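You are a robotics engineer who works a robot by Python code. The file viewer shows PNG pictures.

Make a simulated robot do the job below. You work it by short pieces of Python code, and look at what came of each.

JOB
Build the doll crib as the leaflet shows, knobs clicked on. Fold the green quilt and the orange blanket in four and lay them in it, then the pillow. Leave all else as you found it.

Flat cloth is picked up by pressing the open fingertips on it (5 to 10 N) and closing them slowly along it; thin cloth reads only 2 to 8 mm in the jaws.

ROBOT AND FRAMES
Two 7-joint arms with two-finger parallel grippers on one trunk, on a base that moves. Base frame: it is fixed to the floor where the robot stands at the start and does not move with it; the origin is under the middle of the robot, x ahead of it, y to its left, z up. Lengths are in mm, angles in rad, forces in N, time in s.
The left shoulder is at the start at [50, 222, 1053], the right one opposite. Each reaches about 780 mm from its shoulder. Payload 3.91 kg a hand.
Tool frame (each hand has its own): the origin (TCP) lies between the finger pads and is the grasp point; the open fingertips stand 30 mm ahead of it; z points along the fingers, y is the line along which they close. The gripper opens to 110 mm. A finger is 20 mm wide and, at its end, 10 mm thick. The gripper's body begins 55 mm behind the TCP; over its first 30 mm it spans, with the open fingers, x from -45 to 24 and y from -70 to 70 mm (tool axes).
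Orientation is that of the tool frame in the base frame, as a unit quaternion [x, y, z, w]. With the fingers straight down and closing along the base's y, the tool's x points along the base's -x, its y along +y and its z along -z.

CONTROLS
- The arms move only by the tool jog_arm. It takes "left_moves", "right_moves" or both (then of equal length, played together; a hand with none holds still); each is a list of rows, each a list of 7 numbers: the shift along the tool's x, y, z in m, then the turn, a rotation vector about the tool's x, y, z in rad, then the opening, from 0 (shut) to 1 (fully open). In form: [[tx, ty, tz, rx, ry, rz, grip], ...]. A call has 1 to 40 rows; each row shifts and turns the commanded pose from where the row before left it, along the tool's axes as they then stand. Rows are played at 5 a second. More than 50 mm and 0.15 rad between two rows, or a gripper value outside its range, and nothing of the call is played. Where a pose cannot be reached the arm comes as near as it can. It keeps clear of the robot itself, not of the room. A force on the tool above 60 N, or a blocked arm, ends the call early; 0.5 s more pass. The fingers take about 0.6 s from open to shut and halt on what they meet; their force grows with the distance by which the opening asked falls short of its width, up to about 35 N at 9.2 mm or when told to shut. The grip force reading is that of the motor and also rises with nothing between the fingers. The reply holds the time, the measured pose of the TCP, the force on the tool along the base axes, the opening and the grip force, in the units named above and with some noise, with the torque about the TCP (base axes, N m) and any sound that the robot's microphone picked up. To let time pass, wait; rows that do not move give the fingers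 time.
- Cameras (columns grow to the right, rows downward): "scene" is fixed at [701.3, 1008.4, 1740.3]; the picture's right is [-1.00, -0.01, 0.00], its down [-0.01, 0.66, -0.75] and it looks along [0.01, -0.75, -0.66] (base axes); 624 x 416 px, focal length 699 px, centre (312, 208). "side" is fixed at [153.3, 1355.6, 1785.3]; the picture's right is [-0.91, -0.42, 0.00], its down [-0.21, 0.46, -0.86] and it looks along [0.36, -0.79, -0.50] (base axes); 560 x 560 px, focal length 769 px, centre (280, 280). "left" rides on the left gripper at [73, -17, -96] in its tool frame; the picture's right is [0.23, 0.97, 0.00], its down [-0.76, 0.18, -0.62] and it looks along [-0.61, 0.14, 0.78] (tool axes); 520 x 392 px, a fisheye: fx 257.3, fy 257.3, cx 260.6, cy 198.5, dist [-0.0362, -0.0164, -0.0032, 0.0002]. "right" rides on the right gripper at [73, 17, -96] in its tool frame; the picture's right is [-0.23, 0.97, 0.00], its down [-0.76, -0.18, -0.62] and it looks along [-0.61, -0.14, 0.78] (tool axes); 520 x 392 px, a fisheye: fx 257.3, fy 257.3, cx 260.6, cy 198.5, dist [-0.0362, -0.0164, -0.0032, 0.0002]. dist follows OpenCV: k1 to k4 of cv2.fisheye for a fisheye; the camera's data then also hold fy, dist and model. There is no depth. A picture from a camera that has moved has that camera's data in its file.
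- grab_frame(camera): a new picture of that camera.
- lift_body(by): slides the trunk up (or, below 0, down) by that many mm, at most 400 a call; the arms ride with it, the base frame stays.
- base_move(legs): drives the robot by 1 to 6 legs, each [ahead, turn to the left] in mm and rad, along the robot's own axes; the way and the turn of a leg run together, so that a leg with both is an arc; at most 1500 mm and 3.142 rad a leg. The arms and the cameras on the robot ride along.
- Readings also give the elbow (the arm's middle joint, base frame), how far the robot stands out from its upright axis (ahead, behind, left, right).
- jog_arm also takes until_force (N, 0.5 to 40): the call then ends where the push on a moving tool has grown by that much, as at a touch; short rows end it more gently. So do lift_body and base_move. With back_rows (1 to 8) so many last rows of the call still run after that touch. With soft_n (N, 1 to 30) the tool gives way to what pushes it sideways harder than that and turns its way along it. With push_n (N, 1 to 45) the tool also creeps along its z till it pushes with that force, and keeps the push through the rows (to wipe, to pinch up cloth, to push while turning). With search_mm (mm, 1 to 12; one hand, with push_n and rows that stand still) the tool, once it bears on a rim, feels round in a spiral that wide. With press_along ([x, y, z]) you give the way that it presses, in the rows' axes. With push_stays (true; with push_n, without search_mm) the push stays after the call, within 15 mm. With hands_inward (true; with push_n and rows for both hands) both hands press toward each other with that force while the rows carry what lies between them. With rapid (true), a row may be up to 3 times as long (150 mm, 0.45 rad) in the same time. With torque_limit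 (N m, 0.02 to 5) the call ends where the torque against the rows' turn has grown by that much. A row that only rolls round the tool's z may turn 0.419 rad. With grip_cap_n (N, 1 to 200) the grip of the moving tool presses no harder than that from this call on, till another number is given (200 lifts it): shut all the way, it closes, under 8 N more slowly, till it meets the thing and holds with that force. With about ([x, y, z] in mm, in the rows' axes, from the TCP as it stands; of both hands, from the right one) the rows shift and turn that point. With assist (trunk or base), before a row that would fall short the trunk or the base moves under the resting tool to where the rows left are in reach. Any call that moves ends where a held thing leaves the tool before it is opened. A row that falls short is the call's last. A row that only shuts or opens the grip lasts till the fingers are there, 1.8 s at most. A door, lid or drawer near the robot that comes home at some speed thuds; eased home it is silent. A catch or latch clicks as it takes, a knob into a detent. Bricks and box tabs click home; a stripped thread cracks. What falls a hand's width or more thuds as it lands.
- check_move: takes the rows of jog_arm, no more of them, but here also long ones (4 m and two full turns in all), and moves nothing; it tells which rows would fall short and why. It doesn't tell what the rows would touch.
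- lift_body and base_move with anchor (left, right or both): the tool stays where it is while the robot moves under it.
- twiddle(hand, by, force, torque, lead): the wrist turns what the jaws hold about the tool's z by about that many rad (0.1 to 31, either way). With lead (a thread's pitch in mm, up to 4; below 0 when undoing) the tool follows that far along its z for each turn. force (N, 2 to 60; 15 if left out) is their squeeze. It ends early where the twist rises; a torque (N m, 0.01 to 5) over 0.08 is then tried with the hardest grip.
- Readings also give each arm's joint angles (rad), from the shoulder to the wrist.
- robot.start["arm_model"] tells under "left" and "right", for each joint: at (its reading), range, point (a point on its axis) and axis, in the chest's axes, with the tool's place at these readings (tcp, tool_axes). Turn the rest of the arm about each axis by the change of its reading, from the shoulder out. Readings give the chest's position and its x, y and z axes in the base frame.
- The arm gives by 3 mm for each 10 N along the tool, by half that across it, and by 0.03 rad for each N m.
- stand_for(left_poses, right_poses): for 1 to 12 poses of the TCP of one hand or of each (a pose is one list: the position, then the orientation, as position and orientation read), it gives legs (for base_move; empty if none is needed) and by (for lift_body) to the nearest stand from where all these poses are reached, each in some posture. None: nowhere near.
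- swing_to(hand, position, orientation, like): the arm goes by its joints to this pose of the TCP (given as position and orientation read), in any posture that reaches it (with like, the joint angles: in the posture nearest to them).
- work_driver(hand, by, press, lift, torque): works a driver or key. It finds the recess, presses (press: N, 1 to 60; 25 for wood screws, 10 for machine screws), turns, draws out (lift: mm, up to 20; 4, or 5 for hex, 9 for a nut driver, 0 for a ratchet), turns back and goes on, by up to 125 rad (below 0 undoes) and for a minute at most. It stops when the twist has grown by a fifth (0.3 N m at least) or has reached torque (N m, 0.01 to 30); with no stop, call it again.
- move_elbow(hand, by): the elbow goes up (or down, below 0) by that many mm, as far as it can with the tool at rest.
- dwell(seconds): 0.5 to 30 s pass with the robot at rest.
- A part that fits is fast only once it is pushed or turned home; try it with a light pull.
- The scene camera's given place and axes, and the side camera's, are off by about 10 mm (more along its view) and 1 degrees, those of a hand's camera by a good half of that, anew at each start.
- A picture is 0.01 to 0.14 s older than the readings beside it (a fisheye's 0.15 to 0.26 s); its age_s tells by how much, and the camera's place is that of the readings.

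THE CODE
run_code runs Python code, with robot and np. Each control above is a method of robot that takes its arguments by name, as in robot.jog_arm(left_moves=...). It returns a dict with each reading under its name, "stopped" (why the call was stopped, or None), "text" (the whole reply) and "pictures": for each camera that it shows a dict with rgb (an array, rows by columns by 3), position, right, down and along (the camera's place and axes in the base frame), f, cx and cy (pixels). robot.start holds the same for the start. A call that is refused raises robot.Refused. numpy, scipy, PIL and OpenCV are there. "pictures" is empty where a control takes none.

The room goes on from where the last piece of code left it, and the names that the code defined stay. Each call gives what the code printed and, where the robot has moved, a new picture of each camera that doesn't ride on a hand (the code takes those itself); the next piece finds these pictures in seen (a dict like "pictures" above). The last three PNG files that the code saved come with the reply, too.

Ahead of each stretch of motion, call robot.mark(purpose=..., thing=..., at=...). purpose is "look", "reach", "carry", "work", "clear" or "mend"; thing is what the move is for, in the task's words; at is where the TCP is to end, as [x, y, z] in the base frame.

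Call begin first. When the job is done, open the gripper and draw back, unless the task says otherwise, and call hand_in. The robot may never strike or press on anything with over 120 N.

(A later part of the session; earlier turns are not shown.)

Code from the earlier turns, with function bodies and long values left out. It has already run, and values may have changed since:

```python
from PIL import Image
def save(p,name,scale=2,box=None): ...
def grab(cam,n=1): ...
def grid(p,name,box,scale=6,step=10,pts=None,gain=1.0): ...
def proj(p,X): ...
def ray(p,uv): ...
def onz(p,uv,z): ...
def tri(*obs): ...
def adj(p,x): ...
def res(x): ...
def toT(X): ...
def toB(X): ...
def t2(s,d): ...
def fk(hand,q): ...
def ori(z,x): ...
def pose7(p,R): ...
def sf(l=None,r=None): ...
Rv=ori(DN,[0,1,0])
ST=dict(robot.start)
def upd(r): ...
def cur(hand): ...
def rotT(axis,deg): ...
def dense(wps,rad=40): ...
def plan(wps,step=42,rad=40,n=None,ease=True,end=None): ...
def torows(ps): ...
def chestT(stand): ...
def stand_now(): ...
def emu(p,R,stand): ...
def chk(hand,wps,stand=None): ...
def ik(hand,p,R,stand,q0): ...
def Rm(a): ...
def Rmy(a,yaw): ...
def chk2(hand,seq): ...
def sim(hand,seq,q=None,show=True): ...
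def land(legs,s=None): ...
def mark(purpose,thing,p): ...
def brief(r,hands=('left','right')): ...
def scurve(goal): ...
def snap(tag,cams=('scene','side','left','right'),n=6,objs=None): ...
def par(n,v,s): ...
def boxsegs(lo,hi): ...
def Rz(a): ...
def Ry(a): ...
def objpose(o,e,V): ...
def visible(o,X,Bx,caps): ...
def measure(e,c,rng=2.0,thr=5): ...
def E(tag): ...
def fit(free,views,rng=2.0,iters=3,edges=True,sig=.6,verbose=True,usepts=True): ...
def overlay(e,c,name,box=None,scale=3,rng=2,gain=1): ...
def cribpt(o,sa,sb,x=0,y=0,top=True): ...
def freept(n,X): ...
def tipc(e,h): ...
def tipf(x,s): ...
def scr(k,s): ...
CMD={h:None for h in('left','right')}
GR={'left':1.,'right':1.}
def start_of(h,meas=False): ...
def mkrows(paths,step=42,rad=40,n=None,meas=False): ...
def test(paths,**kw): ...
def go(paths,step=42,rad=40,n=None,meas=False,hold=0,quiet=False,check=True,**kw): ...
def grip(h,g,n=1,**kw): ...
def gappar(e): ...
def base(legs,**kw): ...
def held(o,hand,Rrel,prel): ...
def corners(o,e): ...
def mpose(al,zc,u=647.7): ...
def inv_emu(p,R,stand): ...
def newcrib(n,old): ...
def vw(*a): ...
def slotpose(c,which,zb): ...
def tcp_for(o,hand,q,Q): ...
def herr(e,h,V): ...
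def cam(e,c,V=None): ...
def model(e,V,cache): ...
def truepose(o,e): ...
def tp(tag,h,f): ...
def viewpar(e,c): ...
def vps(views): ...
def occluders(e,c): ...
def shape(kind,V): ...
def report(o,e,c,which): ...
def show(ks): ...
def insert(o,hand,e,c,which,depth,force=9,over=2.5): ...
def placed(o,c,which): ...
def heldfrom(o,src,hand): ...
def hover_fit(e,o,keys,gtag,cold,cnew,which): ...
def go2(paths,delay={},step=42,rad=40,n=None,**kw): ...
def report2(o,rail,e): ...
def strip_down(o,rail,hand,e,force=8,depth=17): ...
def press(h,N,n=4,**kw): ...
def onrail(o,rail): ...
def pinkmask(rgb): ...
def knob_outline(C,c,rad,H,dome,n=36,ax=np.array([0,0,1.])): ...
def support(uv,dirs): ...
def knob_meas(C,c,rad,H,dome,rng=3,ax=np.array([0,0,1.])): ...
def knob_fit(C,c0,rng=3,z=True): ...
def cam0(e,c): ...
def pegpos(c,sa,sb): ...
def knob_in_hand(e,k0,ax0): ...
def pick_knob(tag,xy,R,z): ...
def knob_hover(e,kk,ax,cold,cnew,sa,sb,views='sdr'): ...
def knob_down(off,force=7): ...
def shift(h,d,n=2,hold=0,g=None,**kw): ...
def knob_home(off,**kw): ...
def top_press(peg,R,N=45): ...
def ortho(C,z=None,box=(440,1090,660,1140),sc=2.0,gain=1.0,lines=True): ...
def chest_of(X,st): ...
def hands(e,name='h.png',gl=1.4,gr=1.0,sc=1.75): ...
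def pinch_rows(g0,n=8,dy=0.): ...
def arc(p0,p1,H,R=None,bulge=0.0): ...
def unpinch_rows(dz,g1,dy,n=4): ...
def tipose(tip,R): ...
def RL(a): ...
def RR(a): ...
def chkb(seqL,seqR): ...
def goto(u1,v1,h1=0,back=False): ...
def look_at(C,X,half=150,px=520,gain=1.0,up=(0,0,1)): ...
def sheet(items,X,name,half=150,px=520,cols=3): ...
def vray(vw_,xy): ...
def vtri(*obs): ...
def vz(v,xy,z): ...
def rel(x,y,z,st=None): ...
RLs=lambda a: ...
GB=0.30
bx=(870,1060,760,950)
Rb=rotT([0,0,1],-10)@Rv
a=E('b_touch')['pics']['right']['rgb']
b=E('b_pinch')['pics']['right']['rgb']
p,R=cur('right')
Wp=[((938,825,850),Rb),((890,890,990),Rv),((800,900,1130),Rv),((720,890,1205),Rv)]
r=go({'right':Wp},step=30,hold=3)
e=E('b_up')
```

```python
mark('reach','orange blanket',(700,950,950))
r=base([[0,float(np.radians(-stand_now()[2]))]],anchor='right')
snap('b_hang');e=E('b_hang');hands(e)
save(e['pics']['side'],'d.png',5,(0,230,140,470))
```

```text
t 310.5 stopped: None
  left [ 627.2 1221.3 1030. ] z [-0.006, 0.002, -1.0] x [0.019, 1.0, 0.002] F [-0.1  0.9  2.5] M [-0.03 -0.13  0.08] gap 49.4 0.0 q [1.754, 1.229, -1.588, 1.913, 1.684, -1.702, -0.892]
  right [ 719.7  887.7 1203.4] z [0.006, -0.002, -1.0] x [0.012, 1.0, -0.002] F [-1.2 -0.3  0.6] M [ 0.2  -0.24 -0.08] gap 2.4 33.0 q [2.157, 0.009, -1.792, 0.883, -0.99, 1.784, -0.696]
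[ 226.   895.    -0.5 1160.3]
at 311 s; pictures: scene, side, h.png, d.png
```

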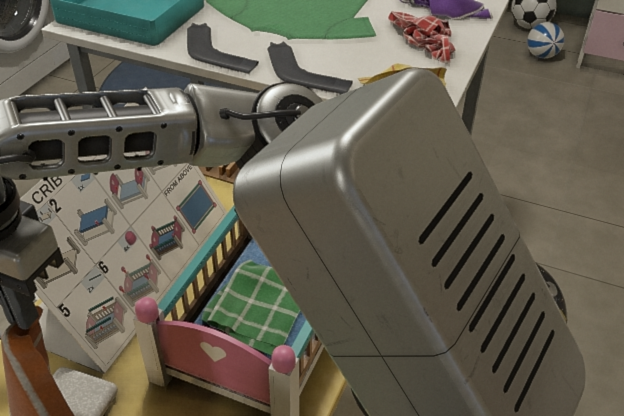

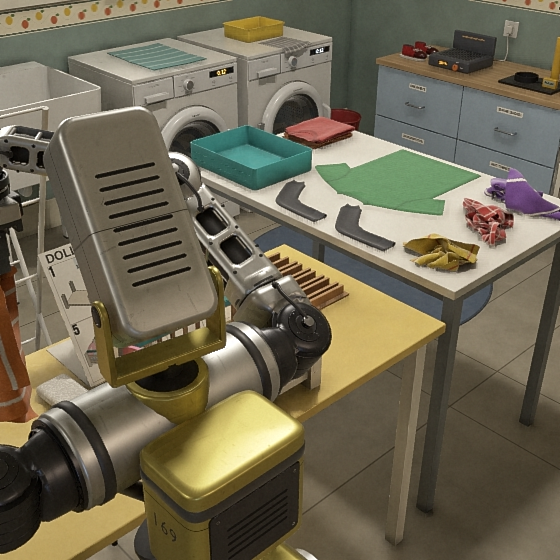

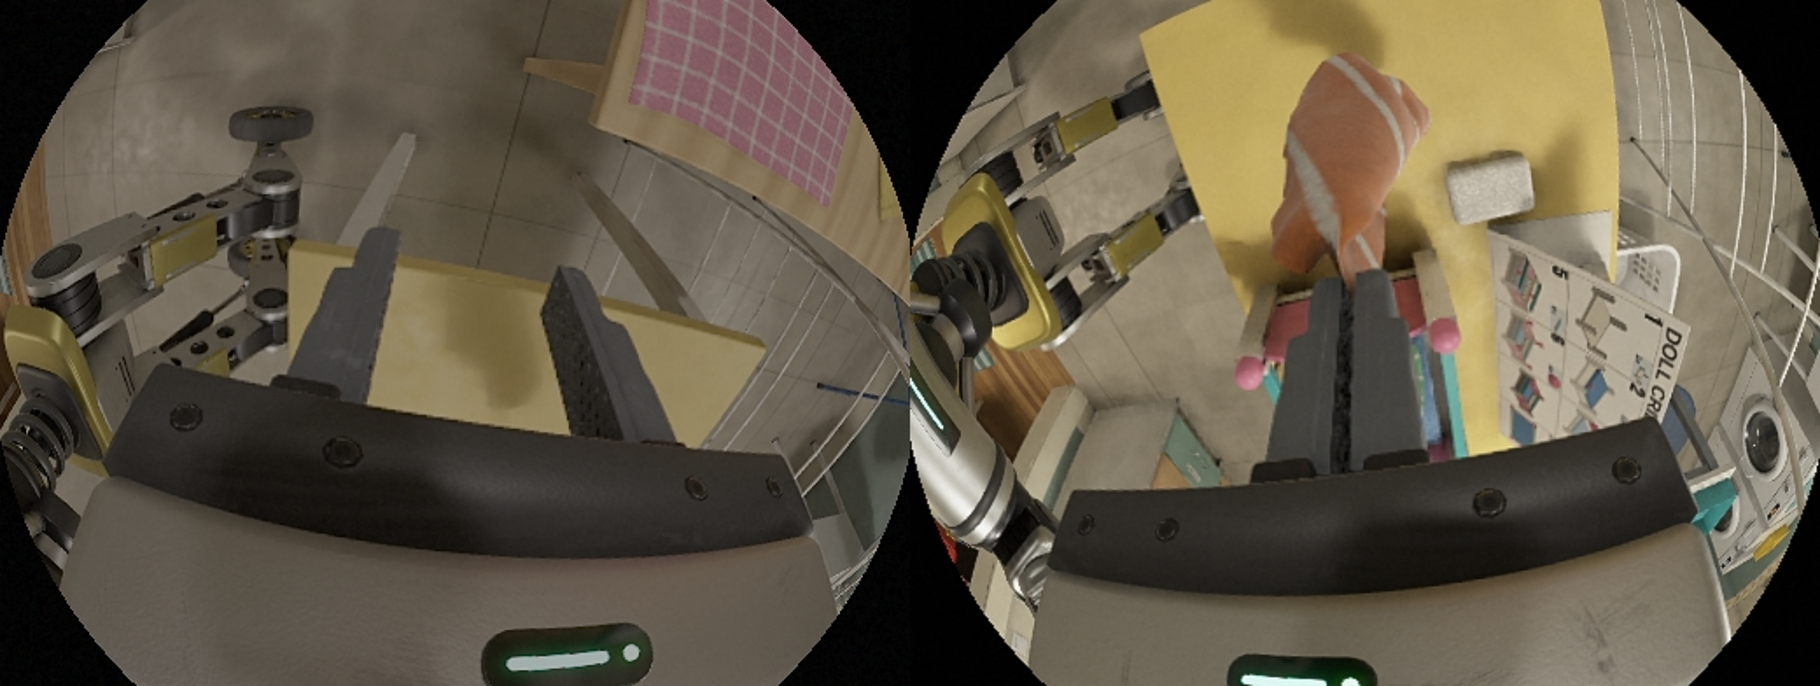

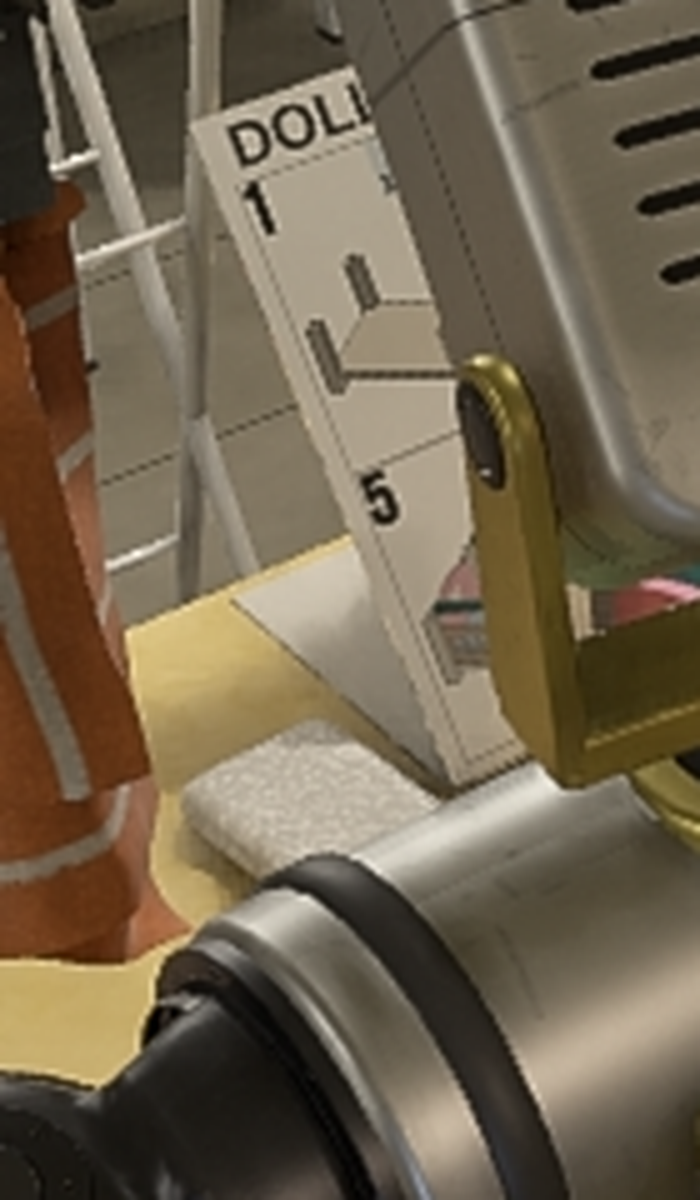

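```python
e['pics']['right']=grab('right',10);e['pics']['side']=grab('side',10)
grid(e['pics']['right'],'a.png',(190,15,320,185),6)
grid(e['pics']['side'],'b.png',(0,260,70,440),6,gain=1.3)
grid(e['pics']['scene'],'c.png',(0,300,100,416),6,gain=1.3)
print(tri((cam(e,'side'),(29.8,385)),(cam(e,'right'),(225,155.5))))
```

```text
[ 664.03  862.95 1000.27]
at 311 s; pictures: a.png, b.png, c.png
```

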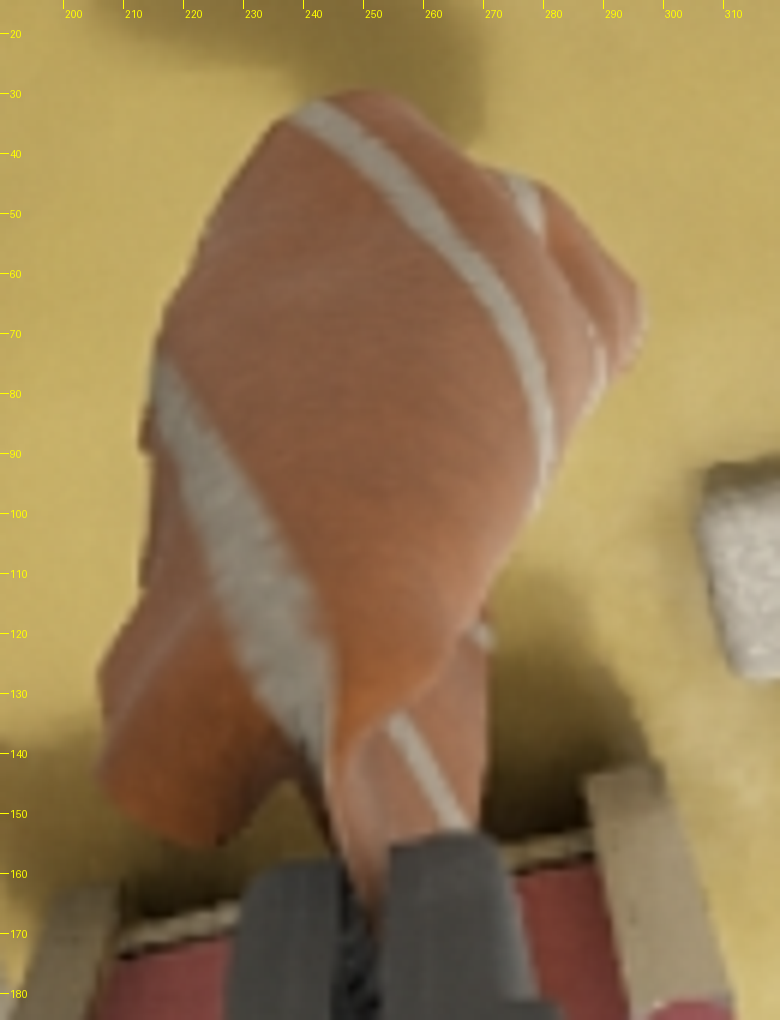

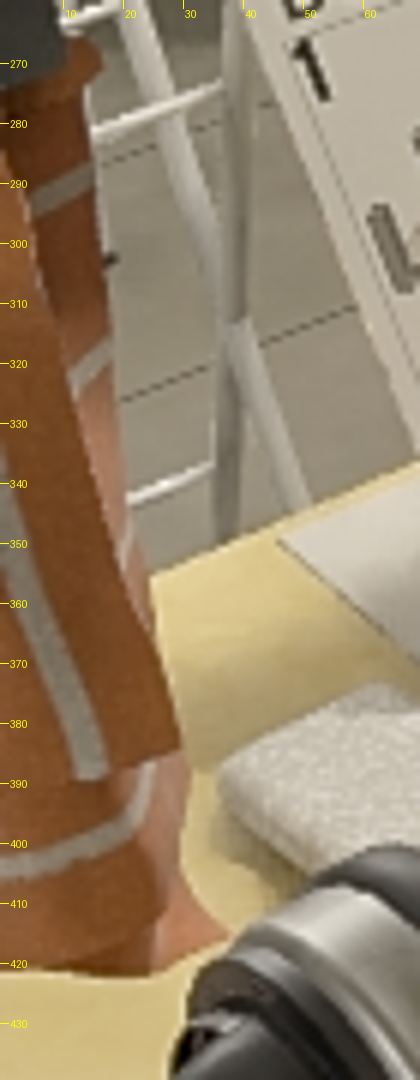

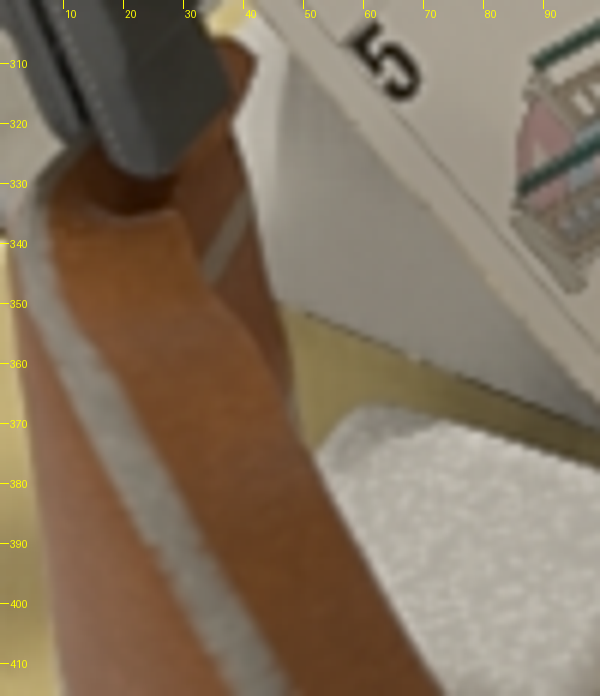

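```python
def Rside(az,pitch):
    "left hand, fingers along azimuth az, pitch below level, camera underneath"
    a,p=np.radians([az,pitch]);z=np.array([np.cos(a)*np.cos(p),np.sin(a)*np.cos(p),-np.sin(p)]);return ori(z,[0,0,-1])
for c,uv in (('side',(29.8,385)),('right',(223,155))): print(c,proj(cam(e,c),np.array([[664,863,1000.]])),uv)
TURN=-160
HP=np.array([705,880,1200.])
c4=HP+rotT([0,0,1],TURN)@(np.array([664,863,1000.])-cur('right')[0]);print(c4)
Rg=Rside(-42,28);Pv=c4-Rg[:,2]*140
print(Pv,Pv-Rg[:,2]*190)
Rp=[(HP+[7,4,1],rotT([0,0,1],TURN/2)@Rv),(HP,rotT([0,0,1],TURN)@Rv)]
Lp=[(Pv,Rg,.4)]
print(chkb([(Pv,Rg),(c4,Rg)],Rp))
mark('reach','orange blanket',c4)
r=go({'right':Rp,'left':Lp},step=46,meas=True,hold=4)
snap('b_show',n=8);e=E('b_show');hands(e)
```

```text
side [[ 49.38 365.68]] (29.8, 385)
right [[217.37 120.94]] (223, 155)
[748.93 922.25 996.6 ]
[ 657.07 1004.96 1062.33] [ 532.4  1117.21 1151.53]
every row is in reach
t 316.4 stopped: None
  right [ 705.3  879.9 1200.3] z [-0.001, 0.003, -1.0] x [0.345, -0.938, -0.003] F [-0.2  0.1  0.4] M [0.   0.04 0.08] gap 2.4 33.2 q [2.37, -0.009, -2.19, 1.014, -0.597, 1.602, 1.979]
  left [ 656.7 1004.3 1062.6] z [0.654, -0.593, -0.47] x [-0.35, 0.313, -0.883] F [0.3 0.  5.4] M [ 0.36  0.6  -0.13] gap 43.4 0.1 q [1.452, 1.166, -1.473, 2.382, 0.829, -0.695, 0.822]
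  > left joints allow a turn about the tool's z of: [4.712, -3.316]
  > right joints allow a turn about the tool's z of: [1.222, -5.236]
at 318 s; pictures: scene, side, h.png
```

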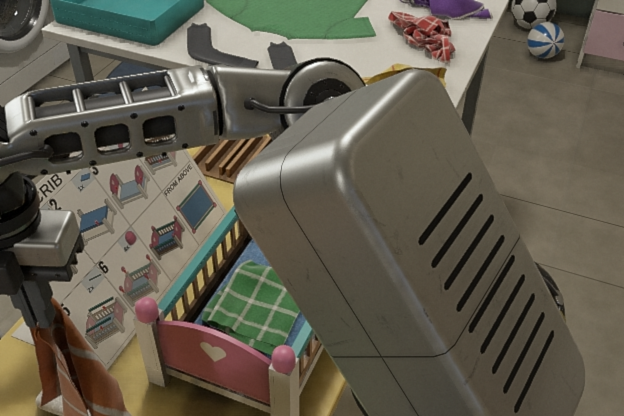

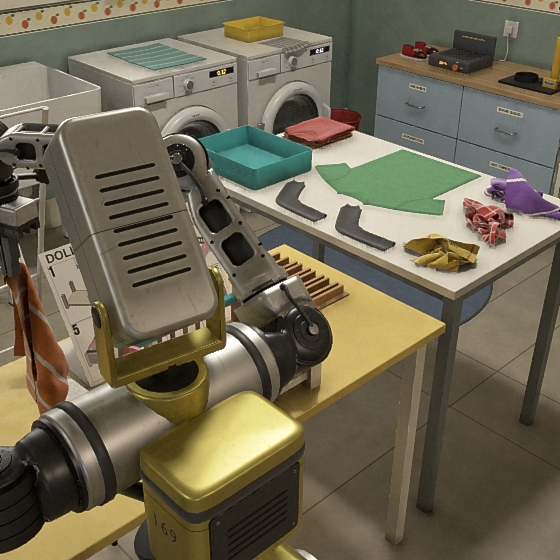

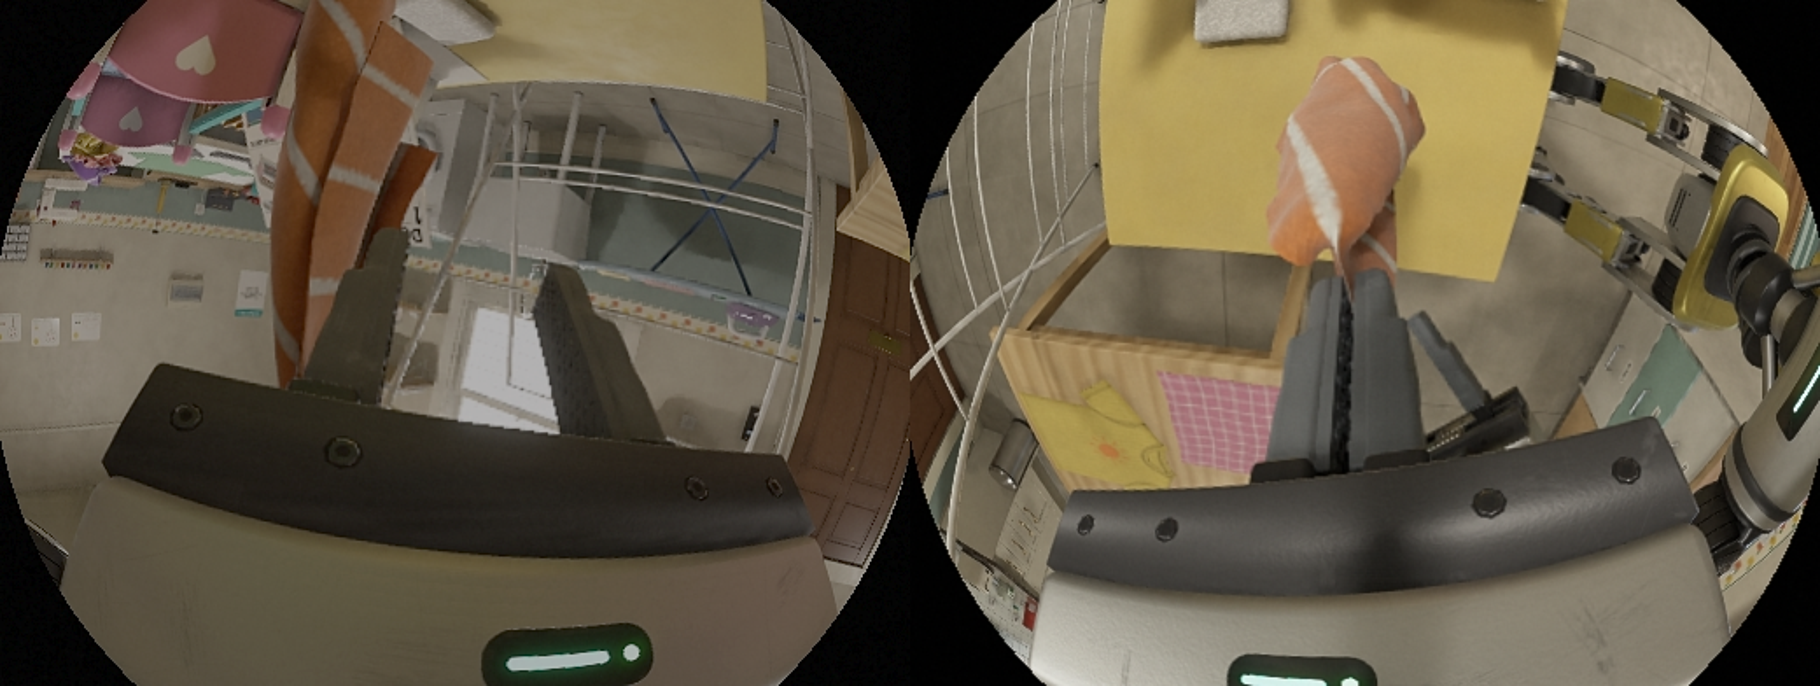

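```python
def moved(C,e0,e1,h='right'):
    "camera C of entry e0, carried along with hand h to entry e1"
    (p0,R0),(p1,R1)=e0[h],e1[h];Q=R1@R0.T;q=dict(C);q['position']=p1+Q@(C['position']-p0)
    for k in('right','down','along'): q[k]=Q@C[k]
    return q
def trir(*obs):
    X=tri(*obs);return X.round(1),[round(float(np.linalg.norm(np.cross(X-C['position'],ray(C,uv)))),1) for C,uv in obs]
e0=E('b_hang');Cs0=moved(cam(e0,'side'),e0,e);Cl=cam(e,'left')
a=np.clip(255*(e['pics']['left']['rgb']/255.)**(1/1.5),0,255).astype(np.uint8)
grid(a,'a.png',(140,0,290,240),5)
grid(e['pics']['side'],'b.png',(0,255,90,420),6,gain=1.3)
print('c4',trir((Cs0,(29.8,385)),(Cl,(248.5,86.5))))
print('c2',trir((Cs0,(38,415)),(Cl,(246.5,33))))
up,vw_=look_at(Cl,(715,895,980),200,1000,1.6);Image.fromarray(up).save('c.png')
```

```text
c4 (array([761.4, 885.5, 976.6]), [1.4, 1.4])
c2 (array([750.6, 882.9, 908.2]), [9.9, 9.9])
at 318 s; pictures: a.png, b.png, c.png
```

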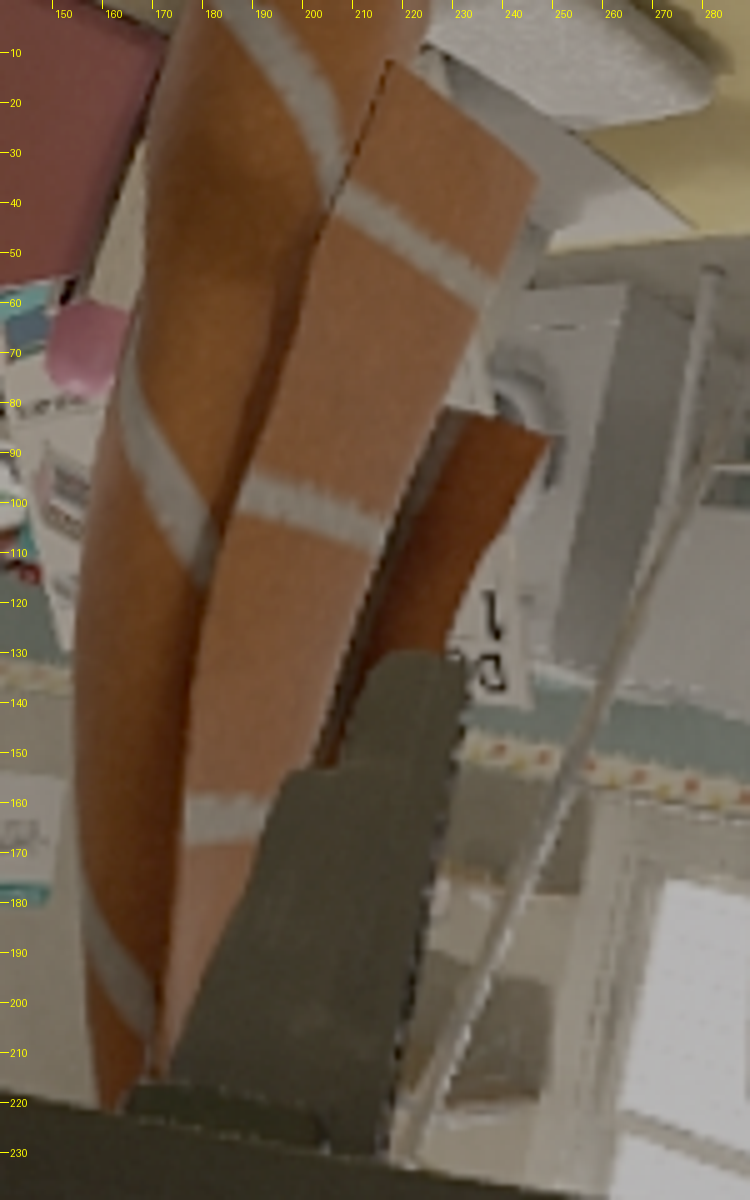

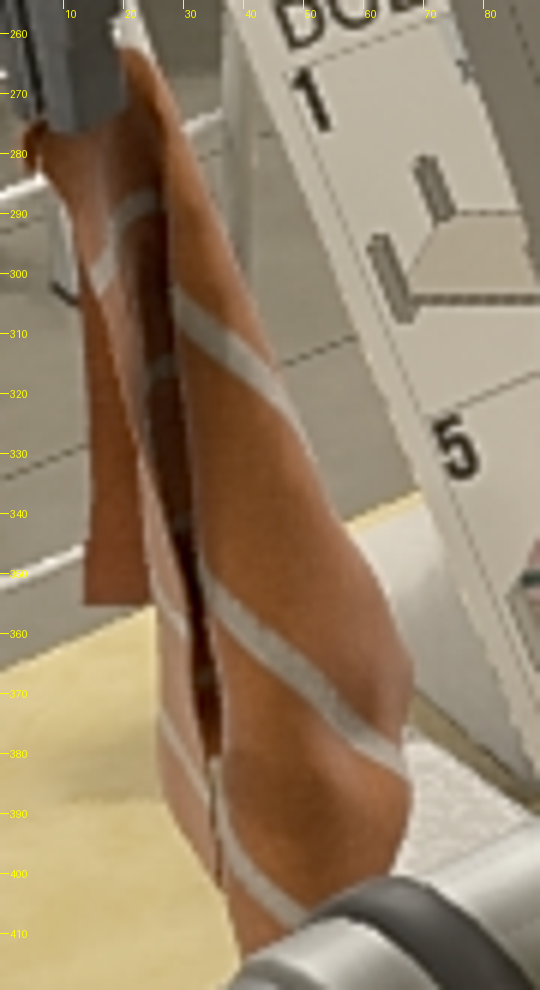

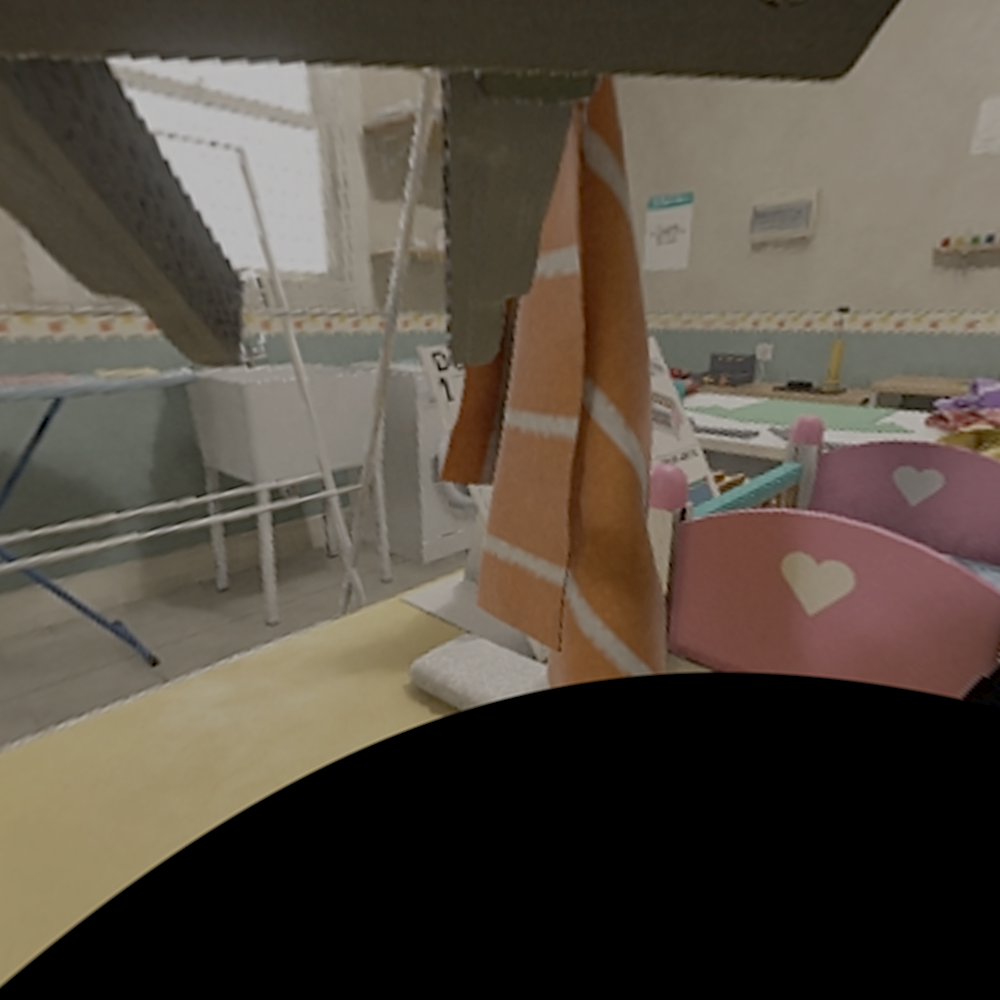

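```python
Cs=cam(e,'side')
print('c4',trir((Cs,(13.4,355)),(Cl,(248.7,86.5))),trir((Cs,(13.4,355)),(Cl,(248.7,86.5)),(Cs0,(29.8,384.5))))
print('c4 stripe',trir((Cs0,(14.5,389)),(Cl,(229.5,81))))
print('c2',trir((Cs,(26,387)),(Cl,(246.7,34))))
print('c2 inner',trir((Cs,(35.5,402)),(Cl,(217,11.5))))
print('c2 stripe edge',trir((Cs,(26,374)),(Cl,(237,58))))
print('c2 stripe inner',trir((Cs,(34.5,391)),(Cl,(207,39))))
print('stripe4 edge',trir((Cs,(24,350)),(Cl,(215,107))))
print('stripe2 edge',trir((Cs,(15,301)),(Cl,(215,107))))
print(proj(cam(e,'right'),np.array([[761,886,977.]])))
```

```text
c4 (array([767.1, 879.9, 975.7]), [0.7, 0.7]) (array([762.6, 884.1, 978. ]), [2.6, 1.3, 2.6])
c4 stripe (array([755.4, 860.6, 971. ]), [1.3, 1.3])
c2 (array([744.3, 878.3, 916.4]), [0.1, 0.1])
c2 inner (array([686.9, 889.4, 921.4]), [0.9, 0.9])
c2 stripe edge (array([740.2, 876.1, 948.4]), [1.6, 1.6])
c2 stripe inner (array([683.7, 889.6, 951.8]), [2.8, 2.8])
stripe4 edge (array([ 724.5,  877.8, 1009.5]), [1.6, 1.6])
stripe2 edge (array([ 808.7,  821.2, 1018.9]), [33.2, 33.2])
[[213.48  87.52]]
at 318 s; pictures: none, as the robot has not moved
```

```python
Rg=Rside(-100,17);d=Rg[:,2]
tipg=np.array([766,881,976.])+25*d-13*Rg[:,0];Pg=tipg-30*d;print(Pg)
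print(chk('left',[(Pg-60*d,Rg),(Pg,Rg)]))
mark('reach','orange blanket',Pg)
r=go({'left':[(Pg-95*d+[-15,0,0],Rside(-88,19),.34),(Pg-52*d,Rg,.32)]},step=40,rad=25,meas=True,hold=2)
snap('b_near',n=8);e1=E('b_near');hands(e1)
a=np.clip(255*(e1['pics']['left']['rgb']/255.)**(1/1.5),0,255).astype(np.uint8)
grid(a,'a.png',(170,20,370,240),5)
```

```text
[766.17 881.97 989.89]
every row is in reach
t 320.6 stopped: None
  left [ 775.4  931.4 1005.4] z [-0.164, -0.941, -0.297] x [0.054, 0.292, -0.955] F [1.1 0.3 4.1] M [ 0.51  0.11 -0.16] gap 37.4 0.1 q [1.227, 0.445, -1.213, 0.965, 2.461, -1.276, -1.496]
  > left joints allow a turn about the tool's z of: [1.571, -4.538]
at 321 s; pictures: scene, side, h.png, a.png
```

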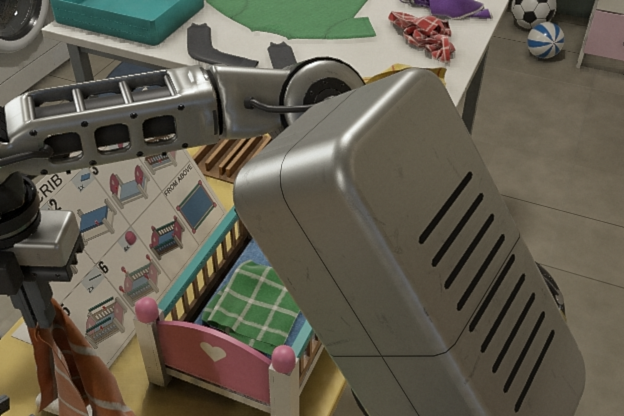

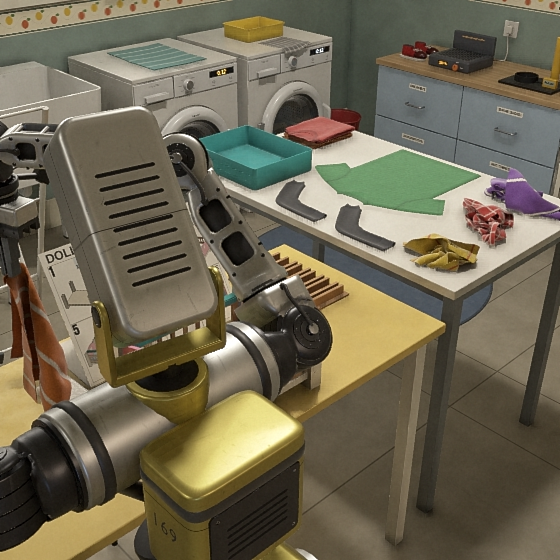

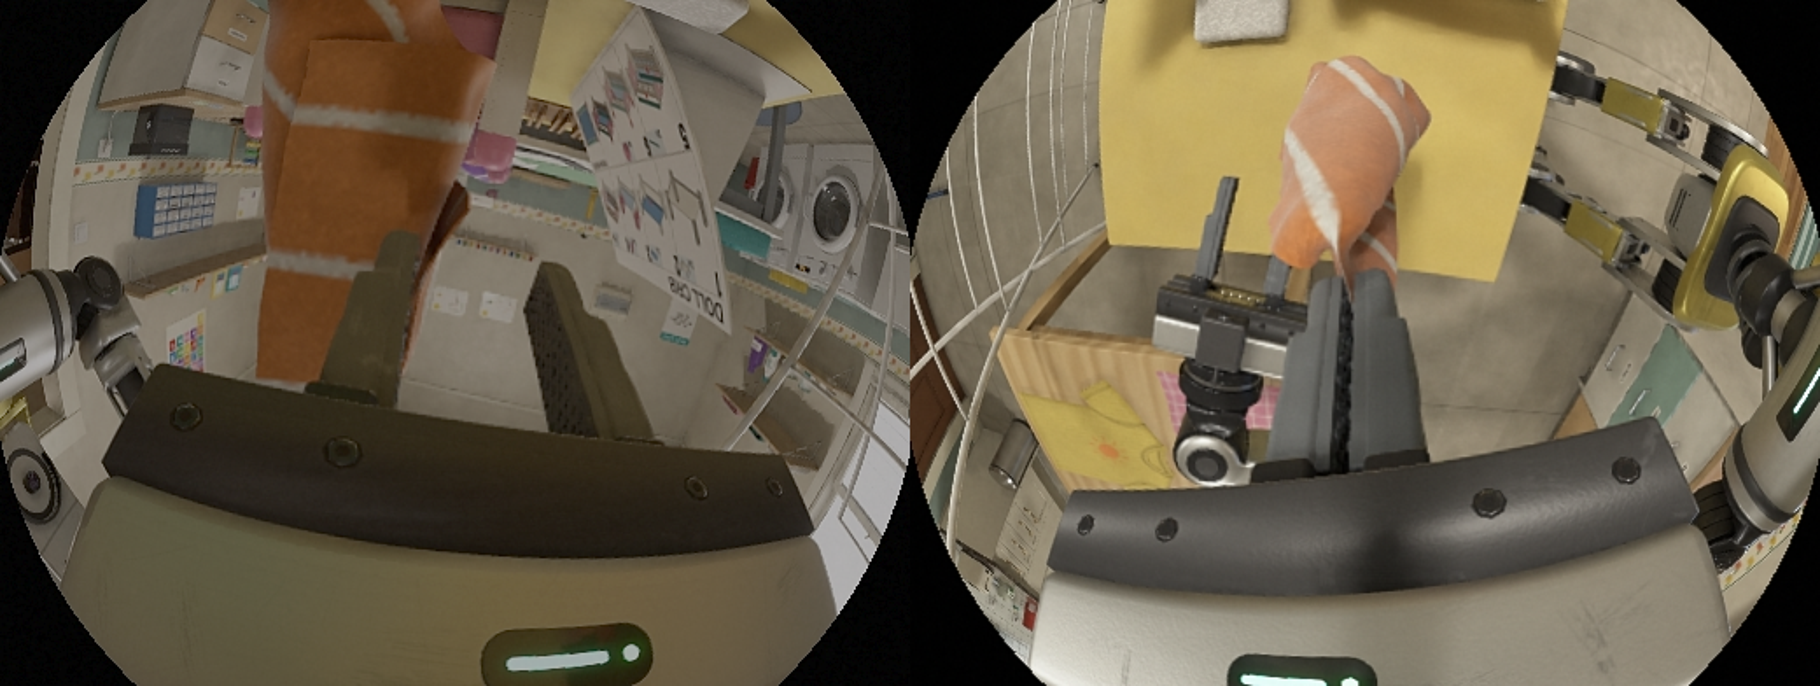

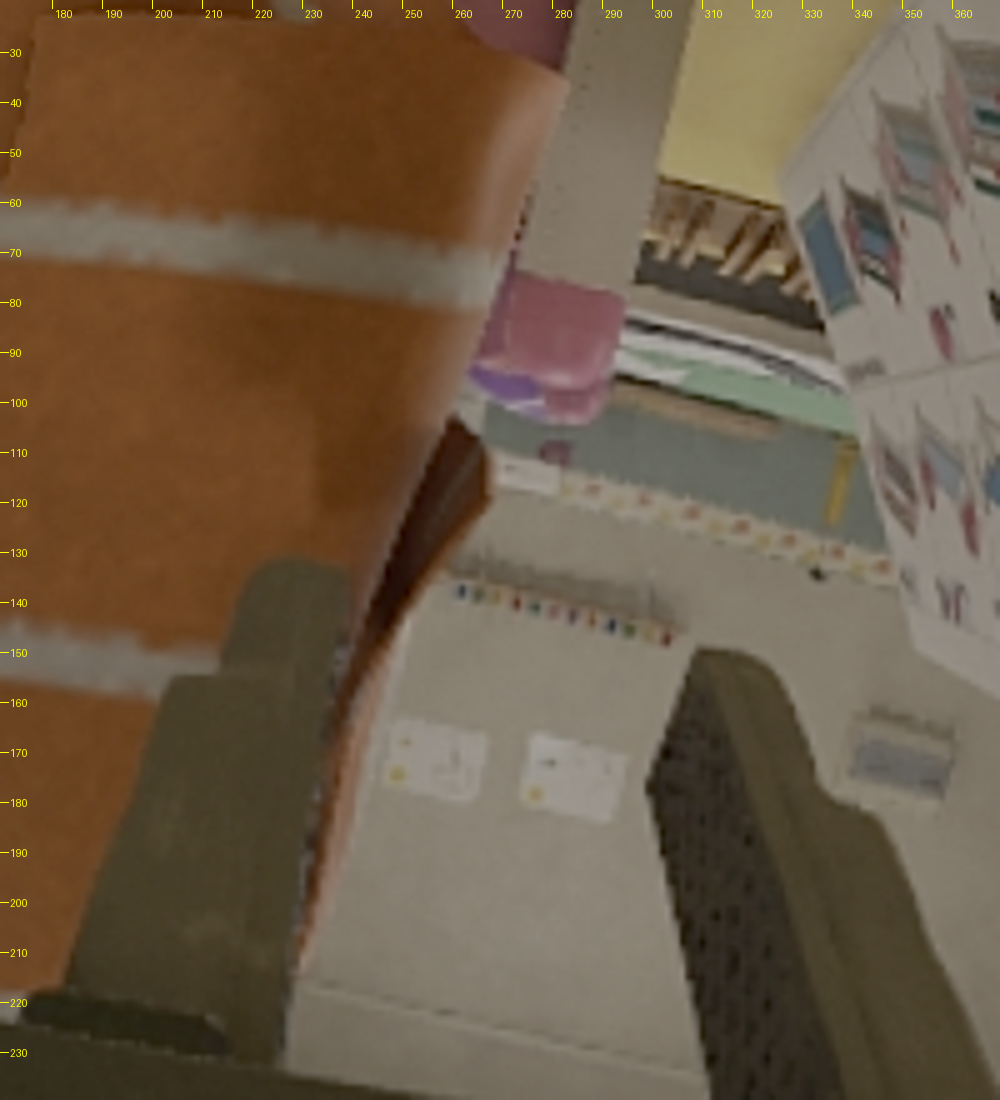

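```python
snap('b_near2',n=6);e1=E('b_near2')
grid(e1['pics']['side'],'b.png',(0,300,70,400),9,gain=1.4)
a=np.clip(255*(e1['pics']['left']['rgb']/255.)**(1/1.8),0,255).astype(np.uint8)
grid(a,'a.png',(220,80,320,190),8)
Cl1=cam(e1,'left');p,R=e1['left']
X,res=trir((cam(e1,'side'),(12.5,356)),(Cl1,(267,119)));print(X,res,R.T@(X-p))
print(proj(Cl1,np.array([[766,881,976.],[759,857,971]])))
```

```text
[761.9 884.1 978.2] [0.6, 0.6] [11.43 -5.18 54.76]
[[274.75 117.77]
 [268.18 108.63]]
at 321 s; pictures: b.png, a.png
```

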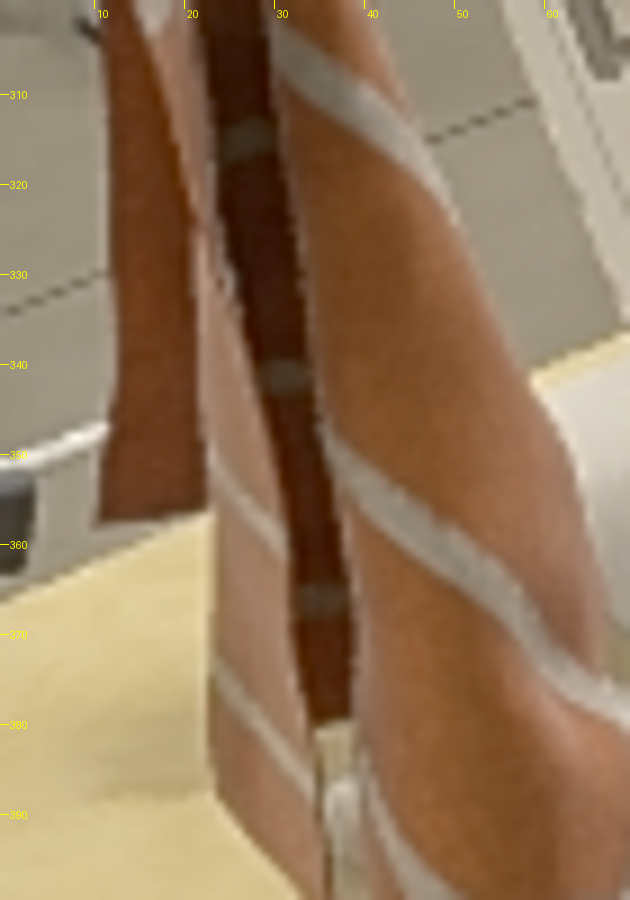

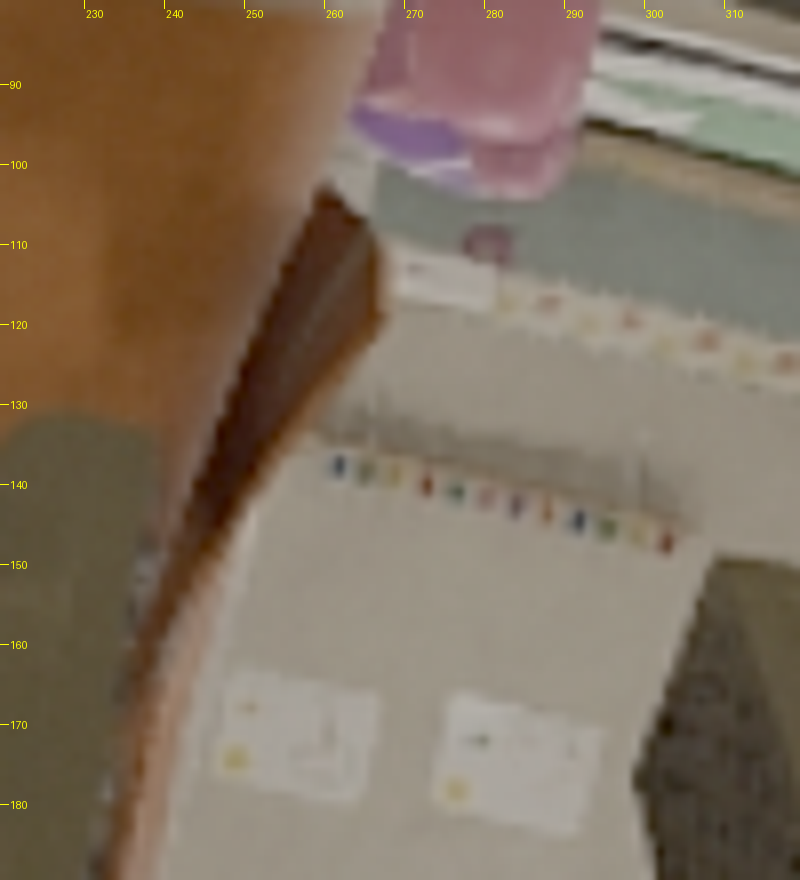

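```python
X,res=trir((cam(e1,'side'),(10.7,357.3)),(Cl1,(267.3,119)));q=R.T@(X-p);print(X,res,q)
Pg=p+R@np.array([q[0]-12,q[1]-2,q[2]-4]);print(Pg)
r=go({'left':[(p+R@[q[0]-12,q[1]-2,12],Rg,.28),(Pg,Rg,.28)]},step=14,rad=6,meas=True,hold=1)
snap('b_in',n=6);e2=E('b_in');hands(e2)
a=np.clip(255*(e2['pics']['left']['rgb']/255.)**(1/1.8),0,255).astype(np.uint8)
grid(a,'a.png',(190,60,360,240),6)
```

```text
[762.1 887.8 977.7] [0.1, 0.1] [13.   -5.63 51.39]
[760.14 888.4  990.34]
t 321.9 stopped: None
  left [760.  888.5 990.2] z [-0.164, -0.943, -0.289] x [0.053, 0.284, -0.957] F [0.4 2.9 5. ] M [ 0.55 -0.03  0.03] gap 30.5 0.0 q [1.176, 0.398, -1.211, 1.04, 2.419, -1.168, -1.466]
  > left joints allow a turn about the tool's z of: [1.571, -4.538]
at 324 s; pictures: scene, side, h.png, a.png
```

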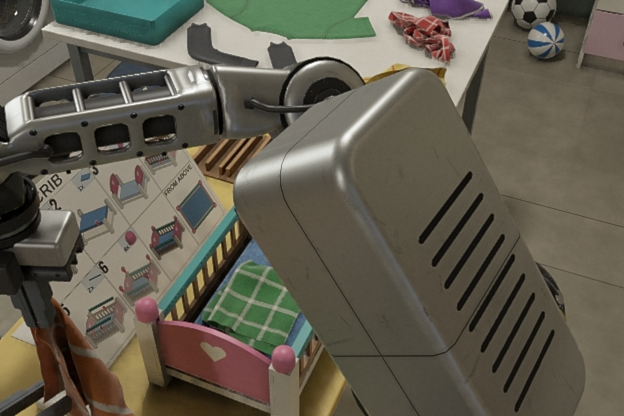

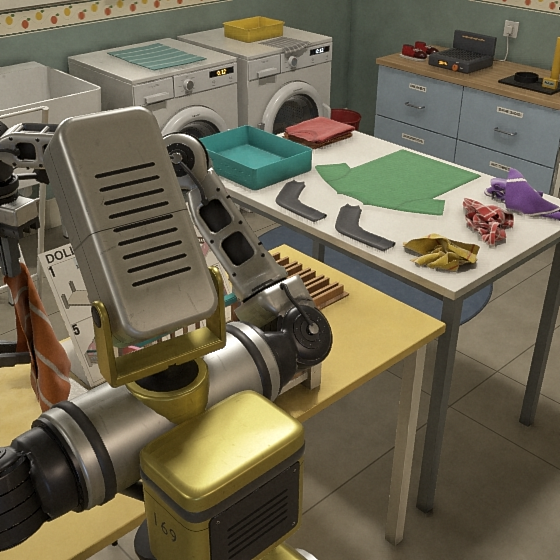

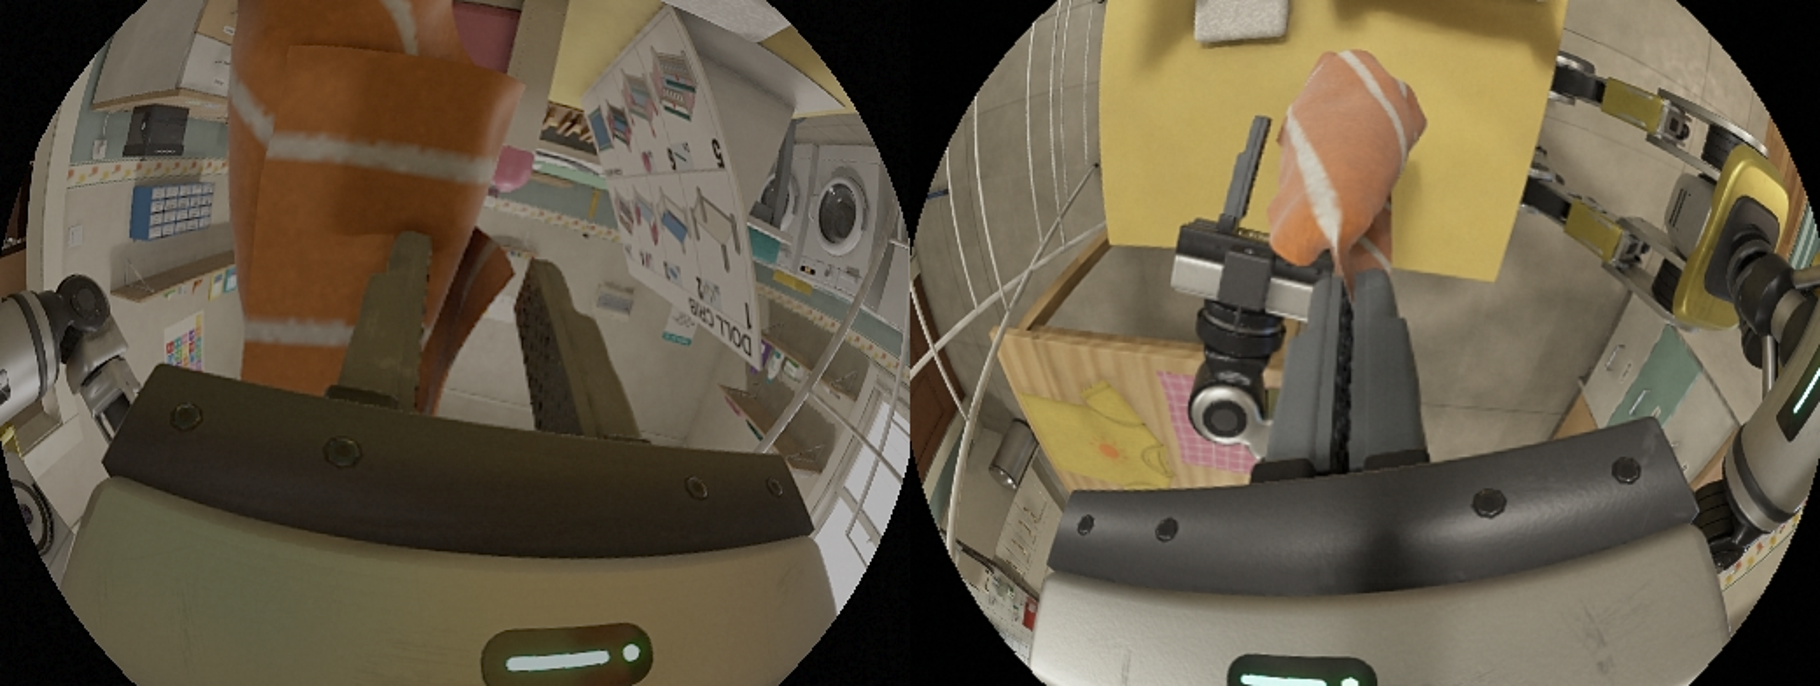

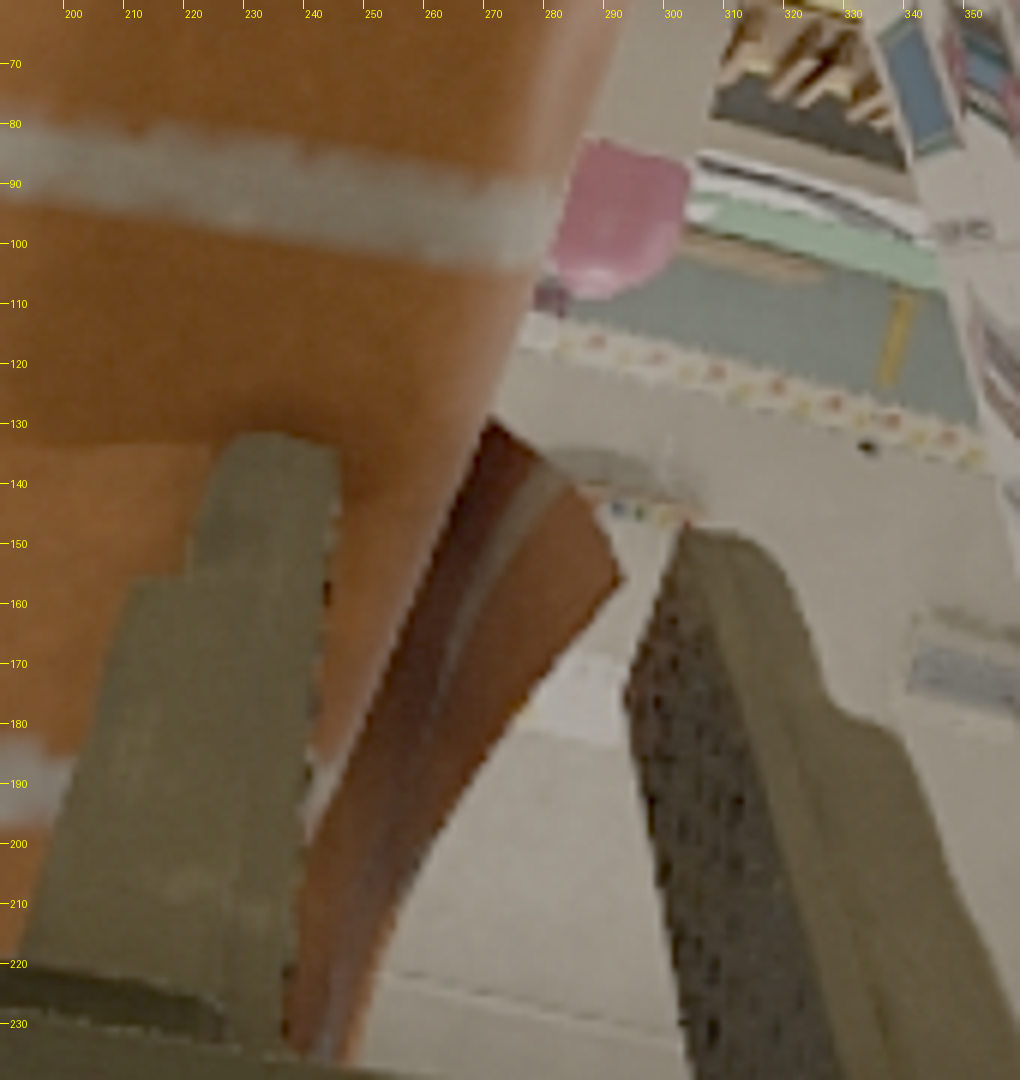

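```python
snap('b_in2',n=8);e2=E('b_in2')
grid(e2['pics']['side'],'b.png',(0,310,70,400),10,gain=1.5)
Cl2=cam(e2,'left');p,R=e2['left']
for nm,uv in (('corner',(293,156)),('stripe end',(281,137)),('rim in',(271,129)),('edge',(270,183)),('fold',(262,145)),('fold',(250,178))):
    dd=R.T@ray(Cl2,uv);o=R.T@(Cl2['position']-p)
    print(nm,[ (o+dd*(z-o[2])/dd[2]).round(1).tolist() for z in(5,15,25,35,45)])
grid(e2['pics']['scene'],'c.png',(0,340,100,416),9,gain=1.5)
```

```text
corner [[14.8, 4.6, 5.0], [9.9, 7.3, 15.0], [4.9, 9.9, 25.0], [-0.0, 12.6, 35.0], [-5.0, 15.3, 45.0]]
stripe end [[22.7, -3.2, 5.0], [18.5, -1.3, 15.0], [14.4, 0.6, 25.0], [10.2, 2.5, 35.0], [6.0, 4.4, 45.0]]
rim in [[25.4, -8.4, 5.0], [21.5, -7.0, 15.0], [17.6, -5.6, 25.0], [13.6, -4.2, 35.0], [9.7, -2.8, 45.0]]
edge [[-2.1, -2.0, 5.0], [-8.7, 0.1, 15.0], [-15.3, 2.1, 25.0], [-21.9, 4.1, 35.0], [-28.5, 6.2, 45.0]]
fold [[17.0, -10.4, 5.0], [12.3, -9.2, 15.0], [7.5, -8.0, 25.0], [2.8, -6.8, 35.0], [-2.0, -5.6, 45.0]]
fold [[-1.4, -12.0, 5.0], [-7.9, -11.0, 15.0], [-14.4, -9.9, 25.0], [-20.9, -8.8, 35.0], [-27.5, -7.8, 45.0]]
at 324 s; pictures: b.png, c.png
```

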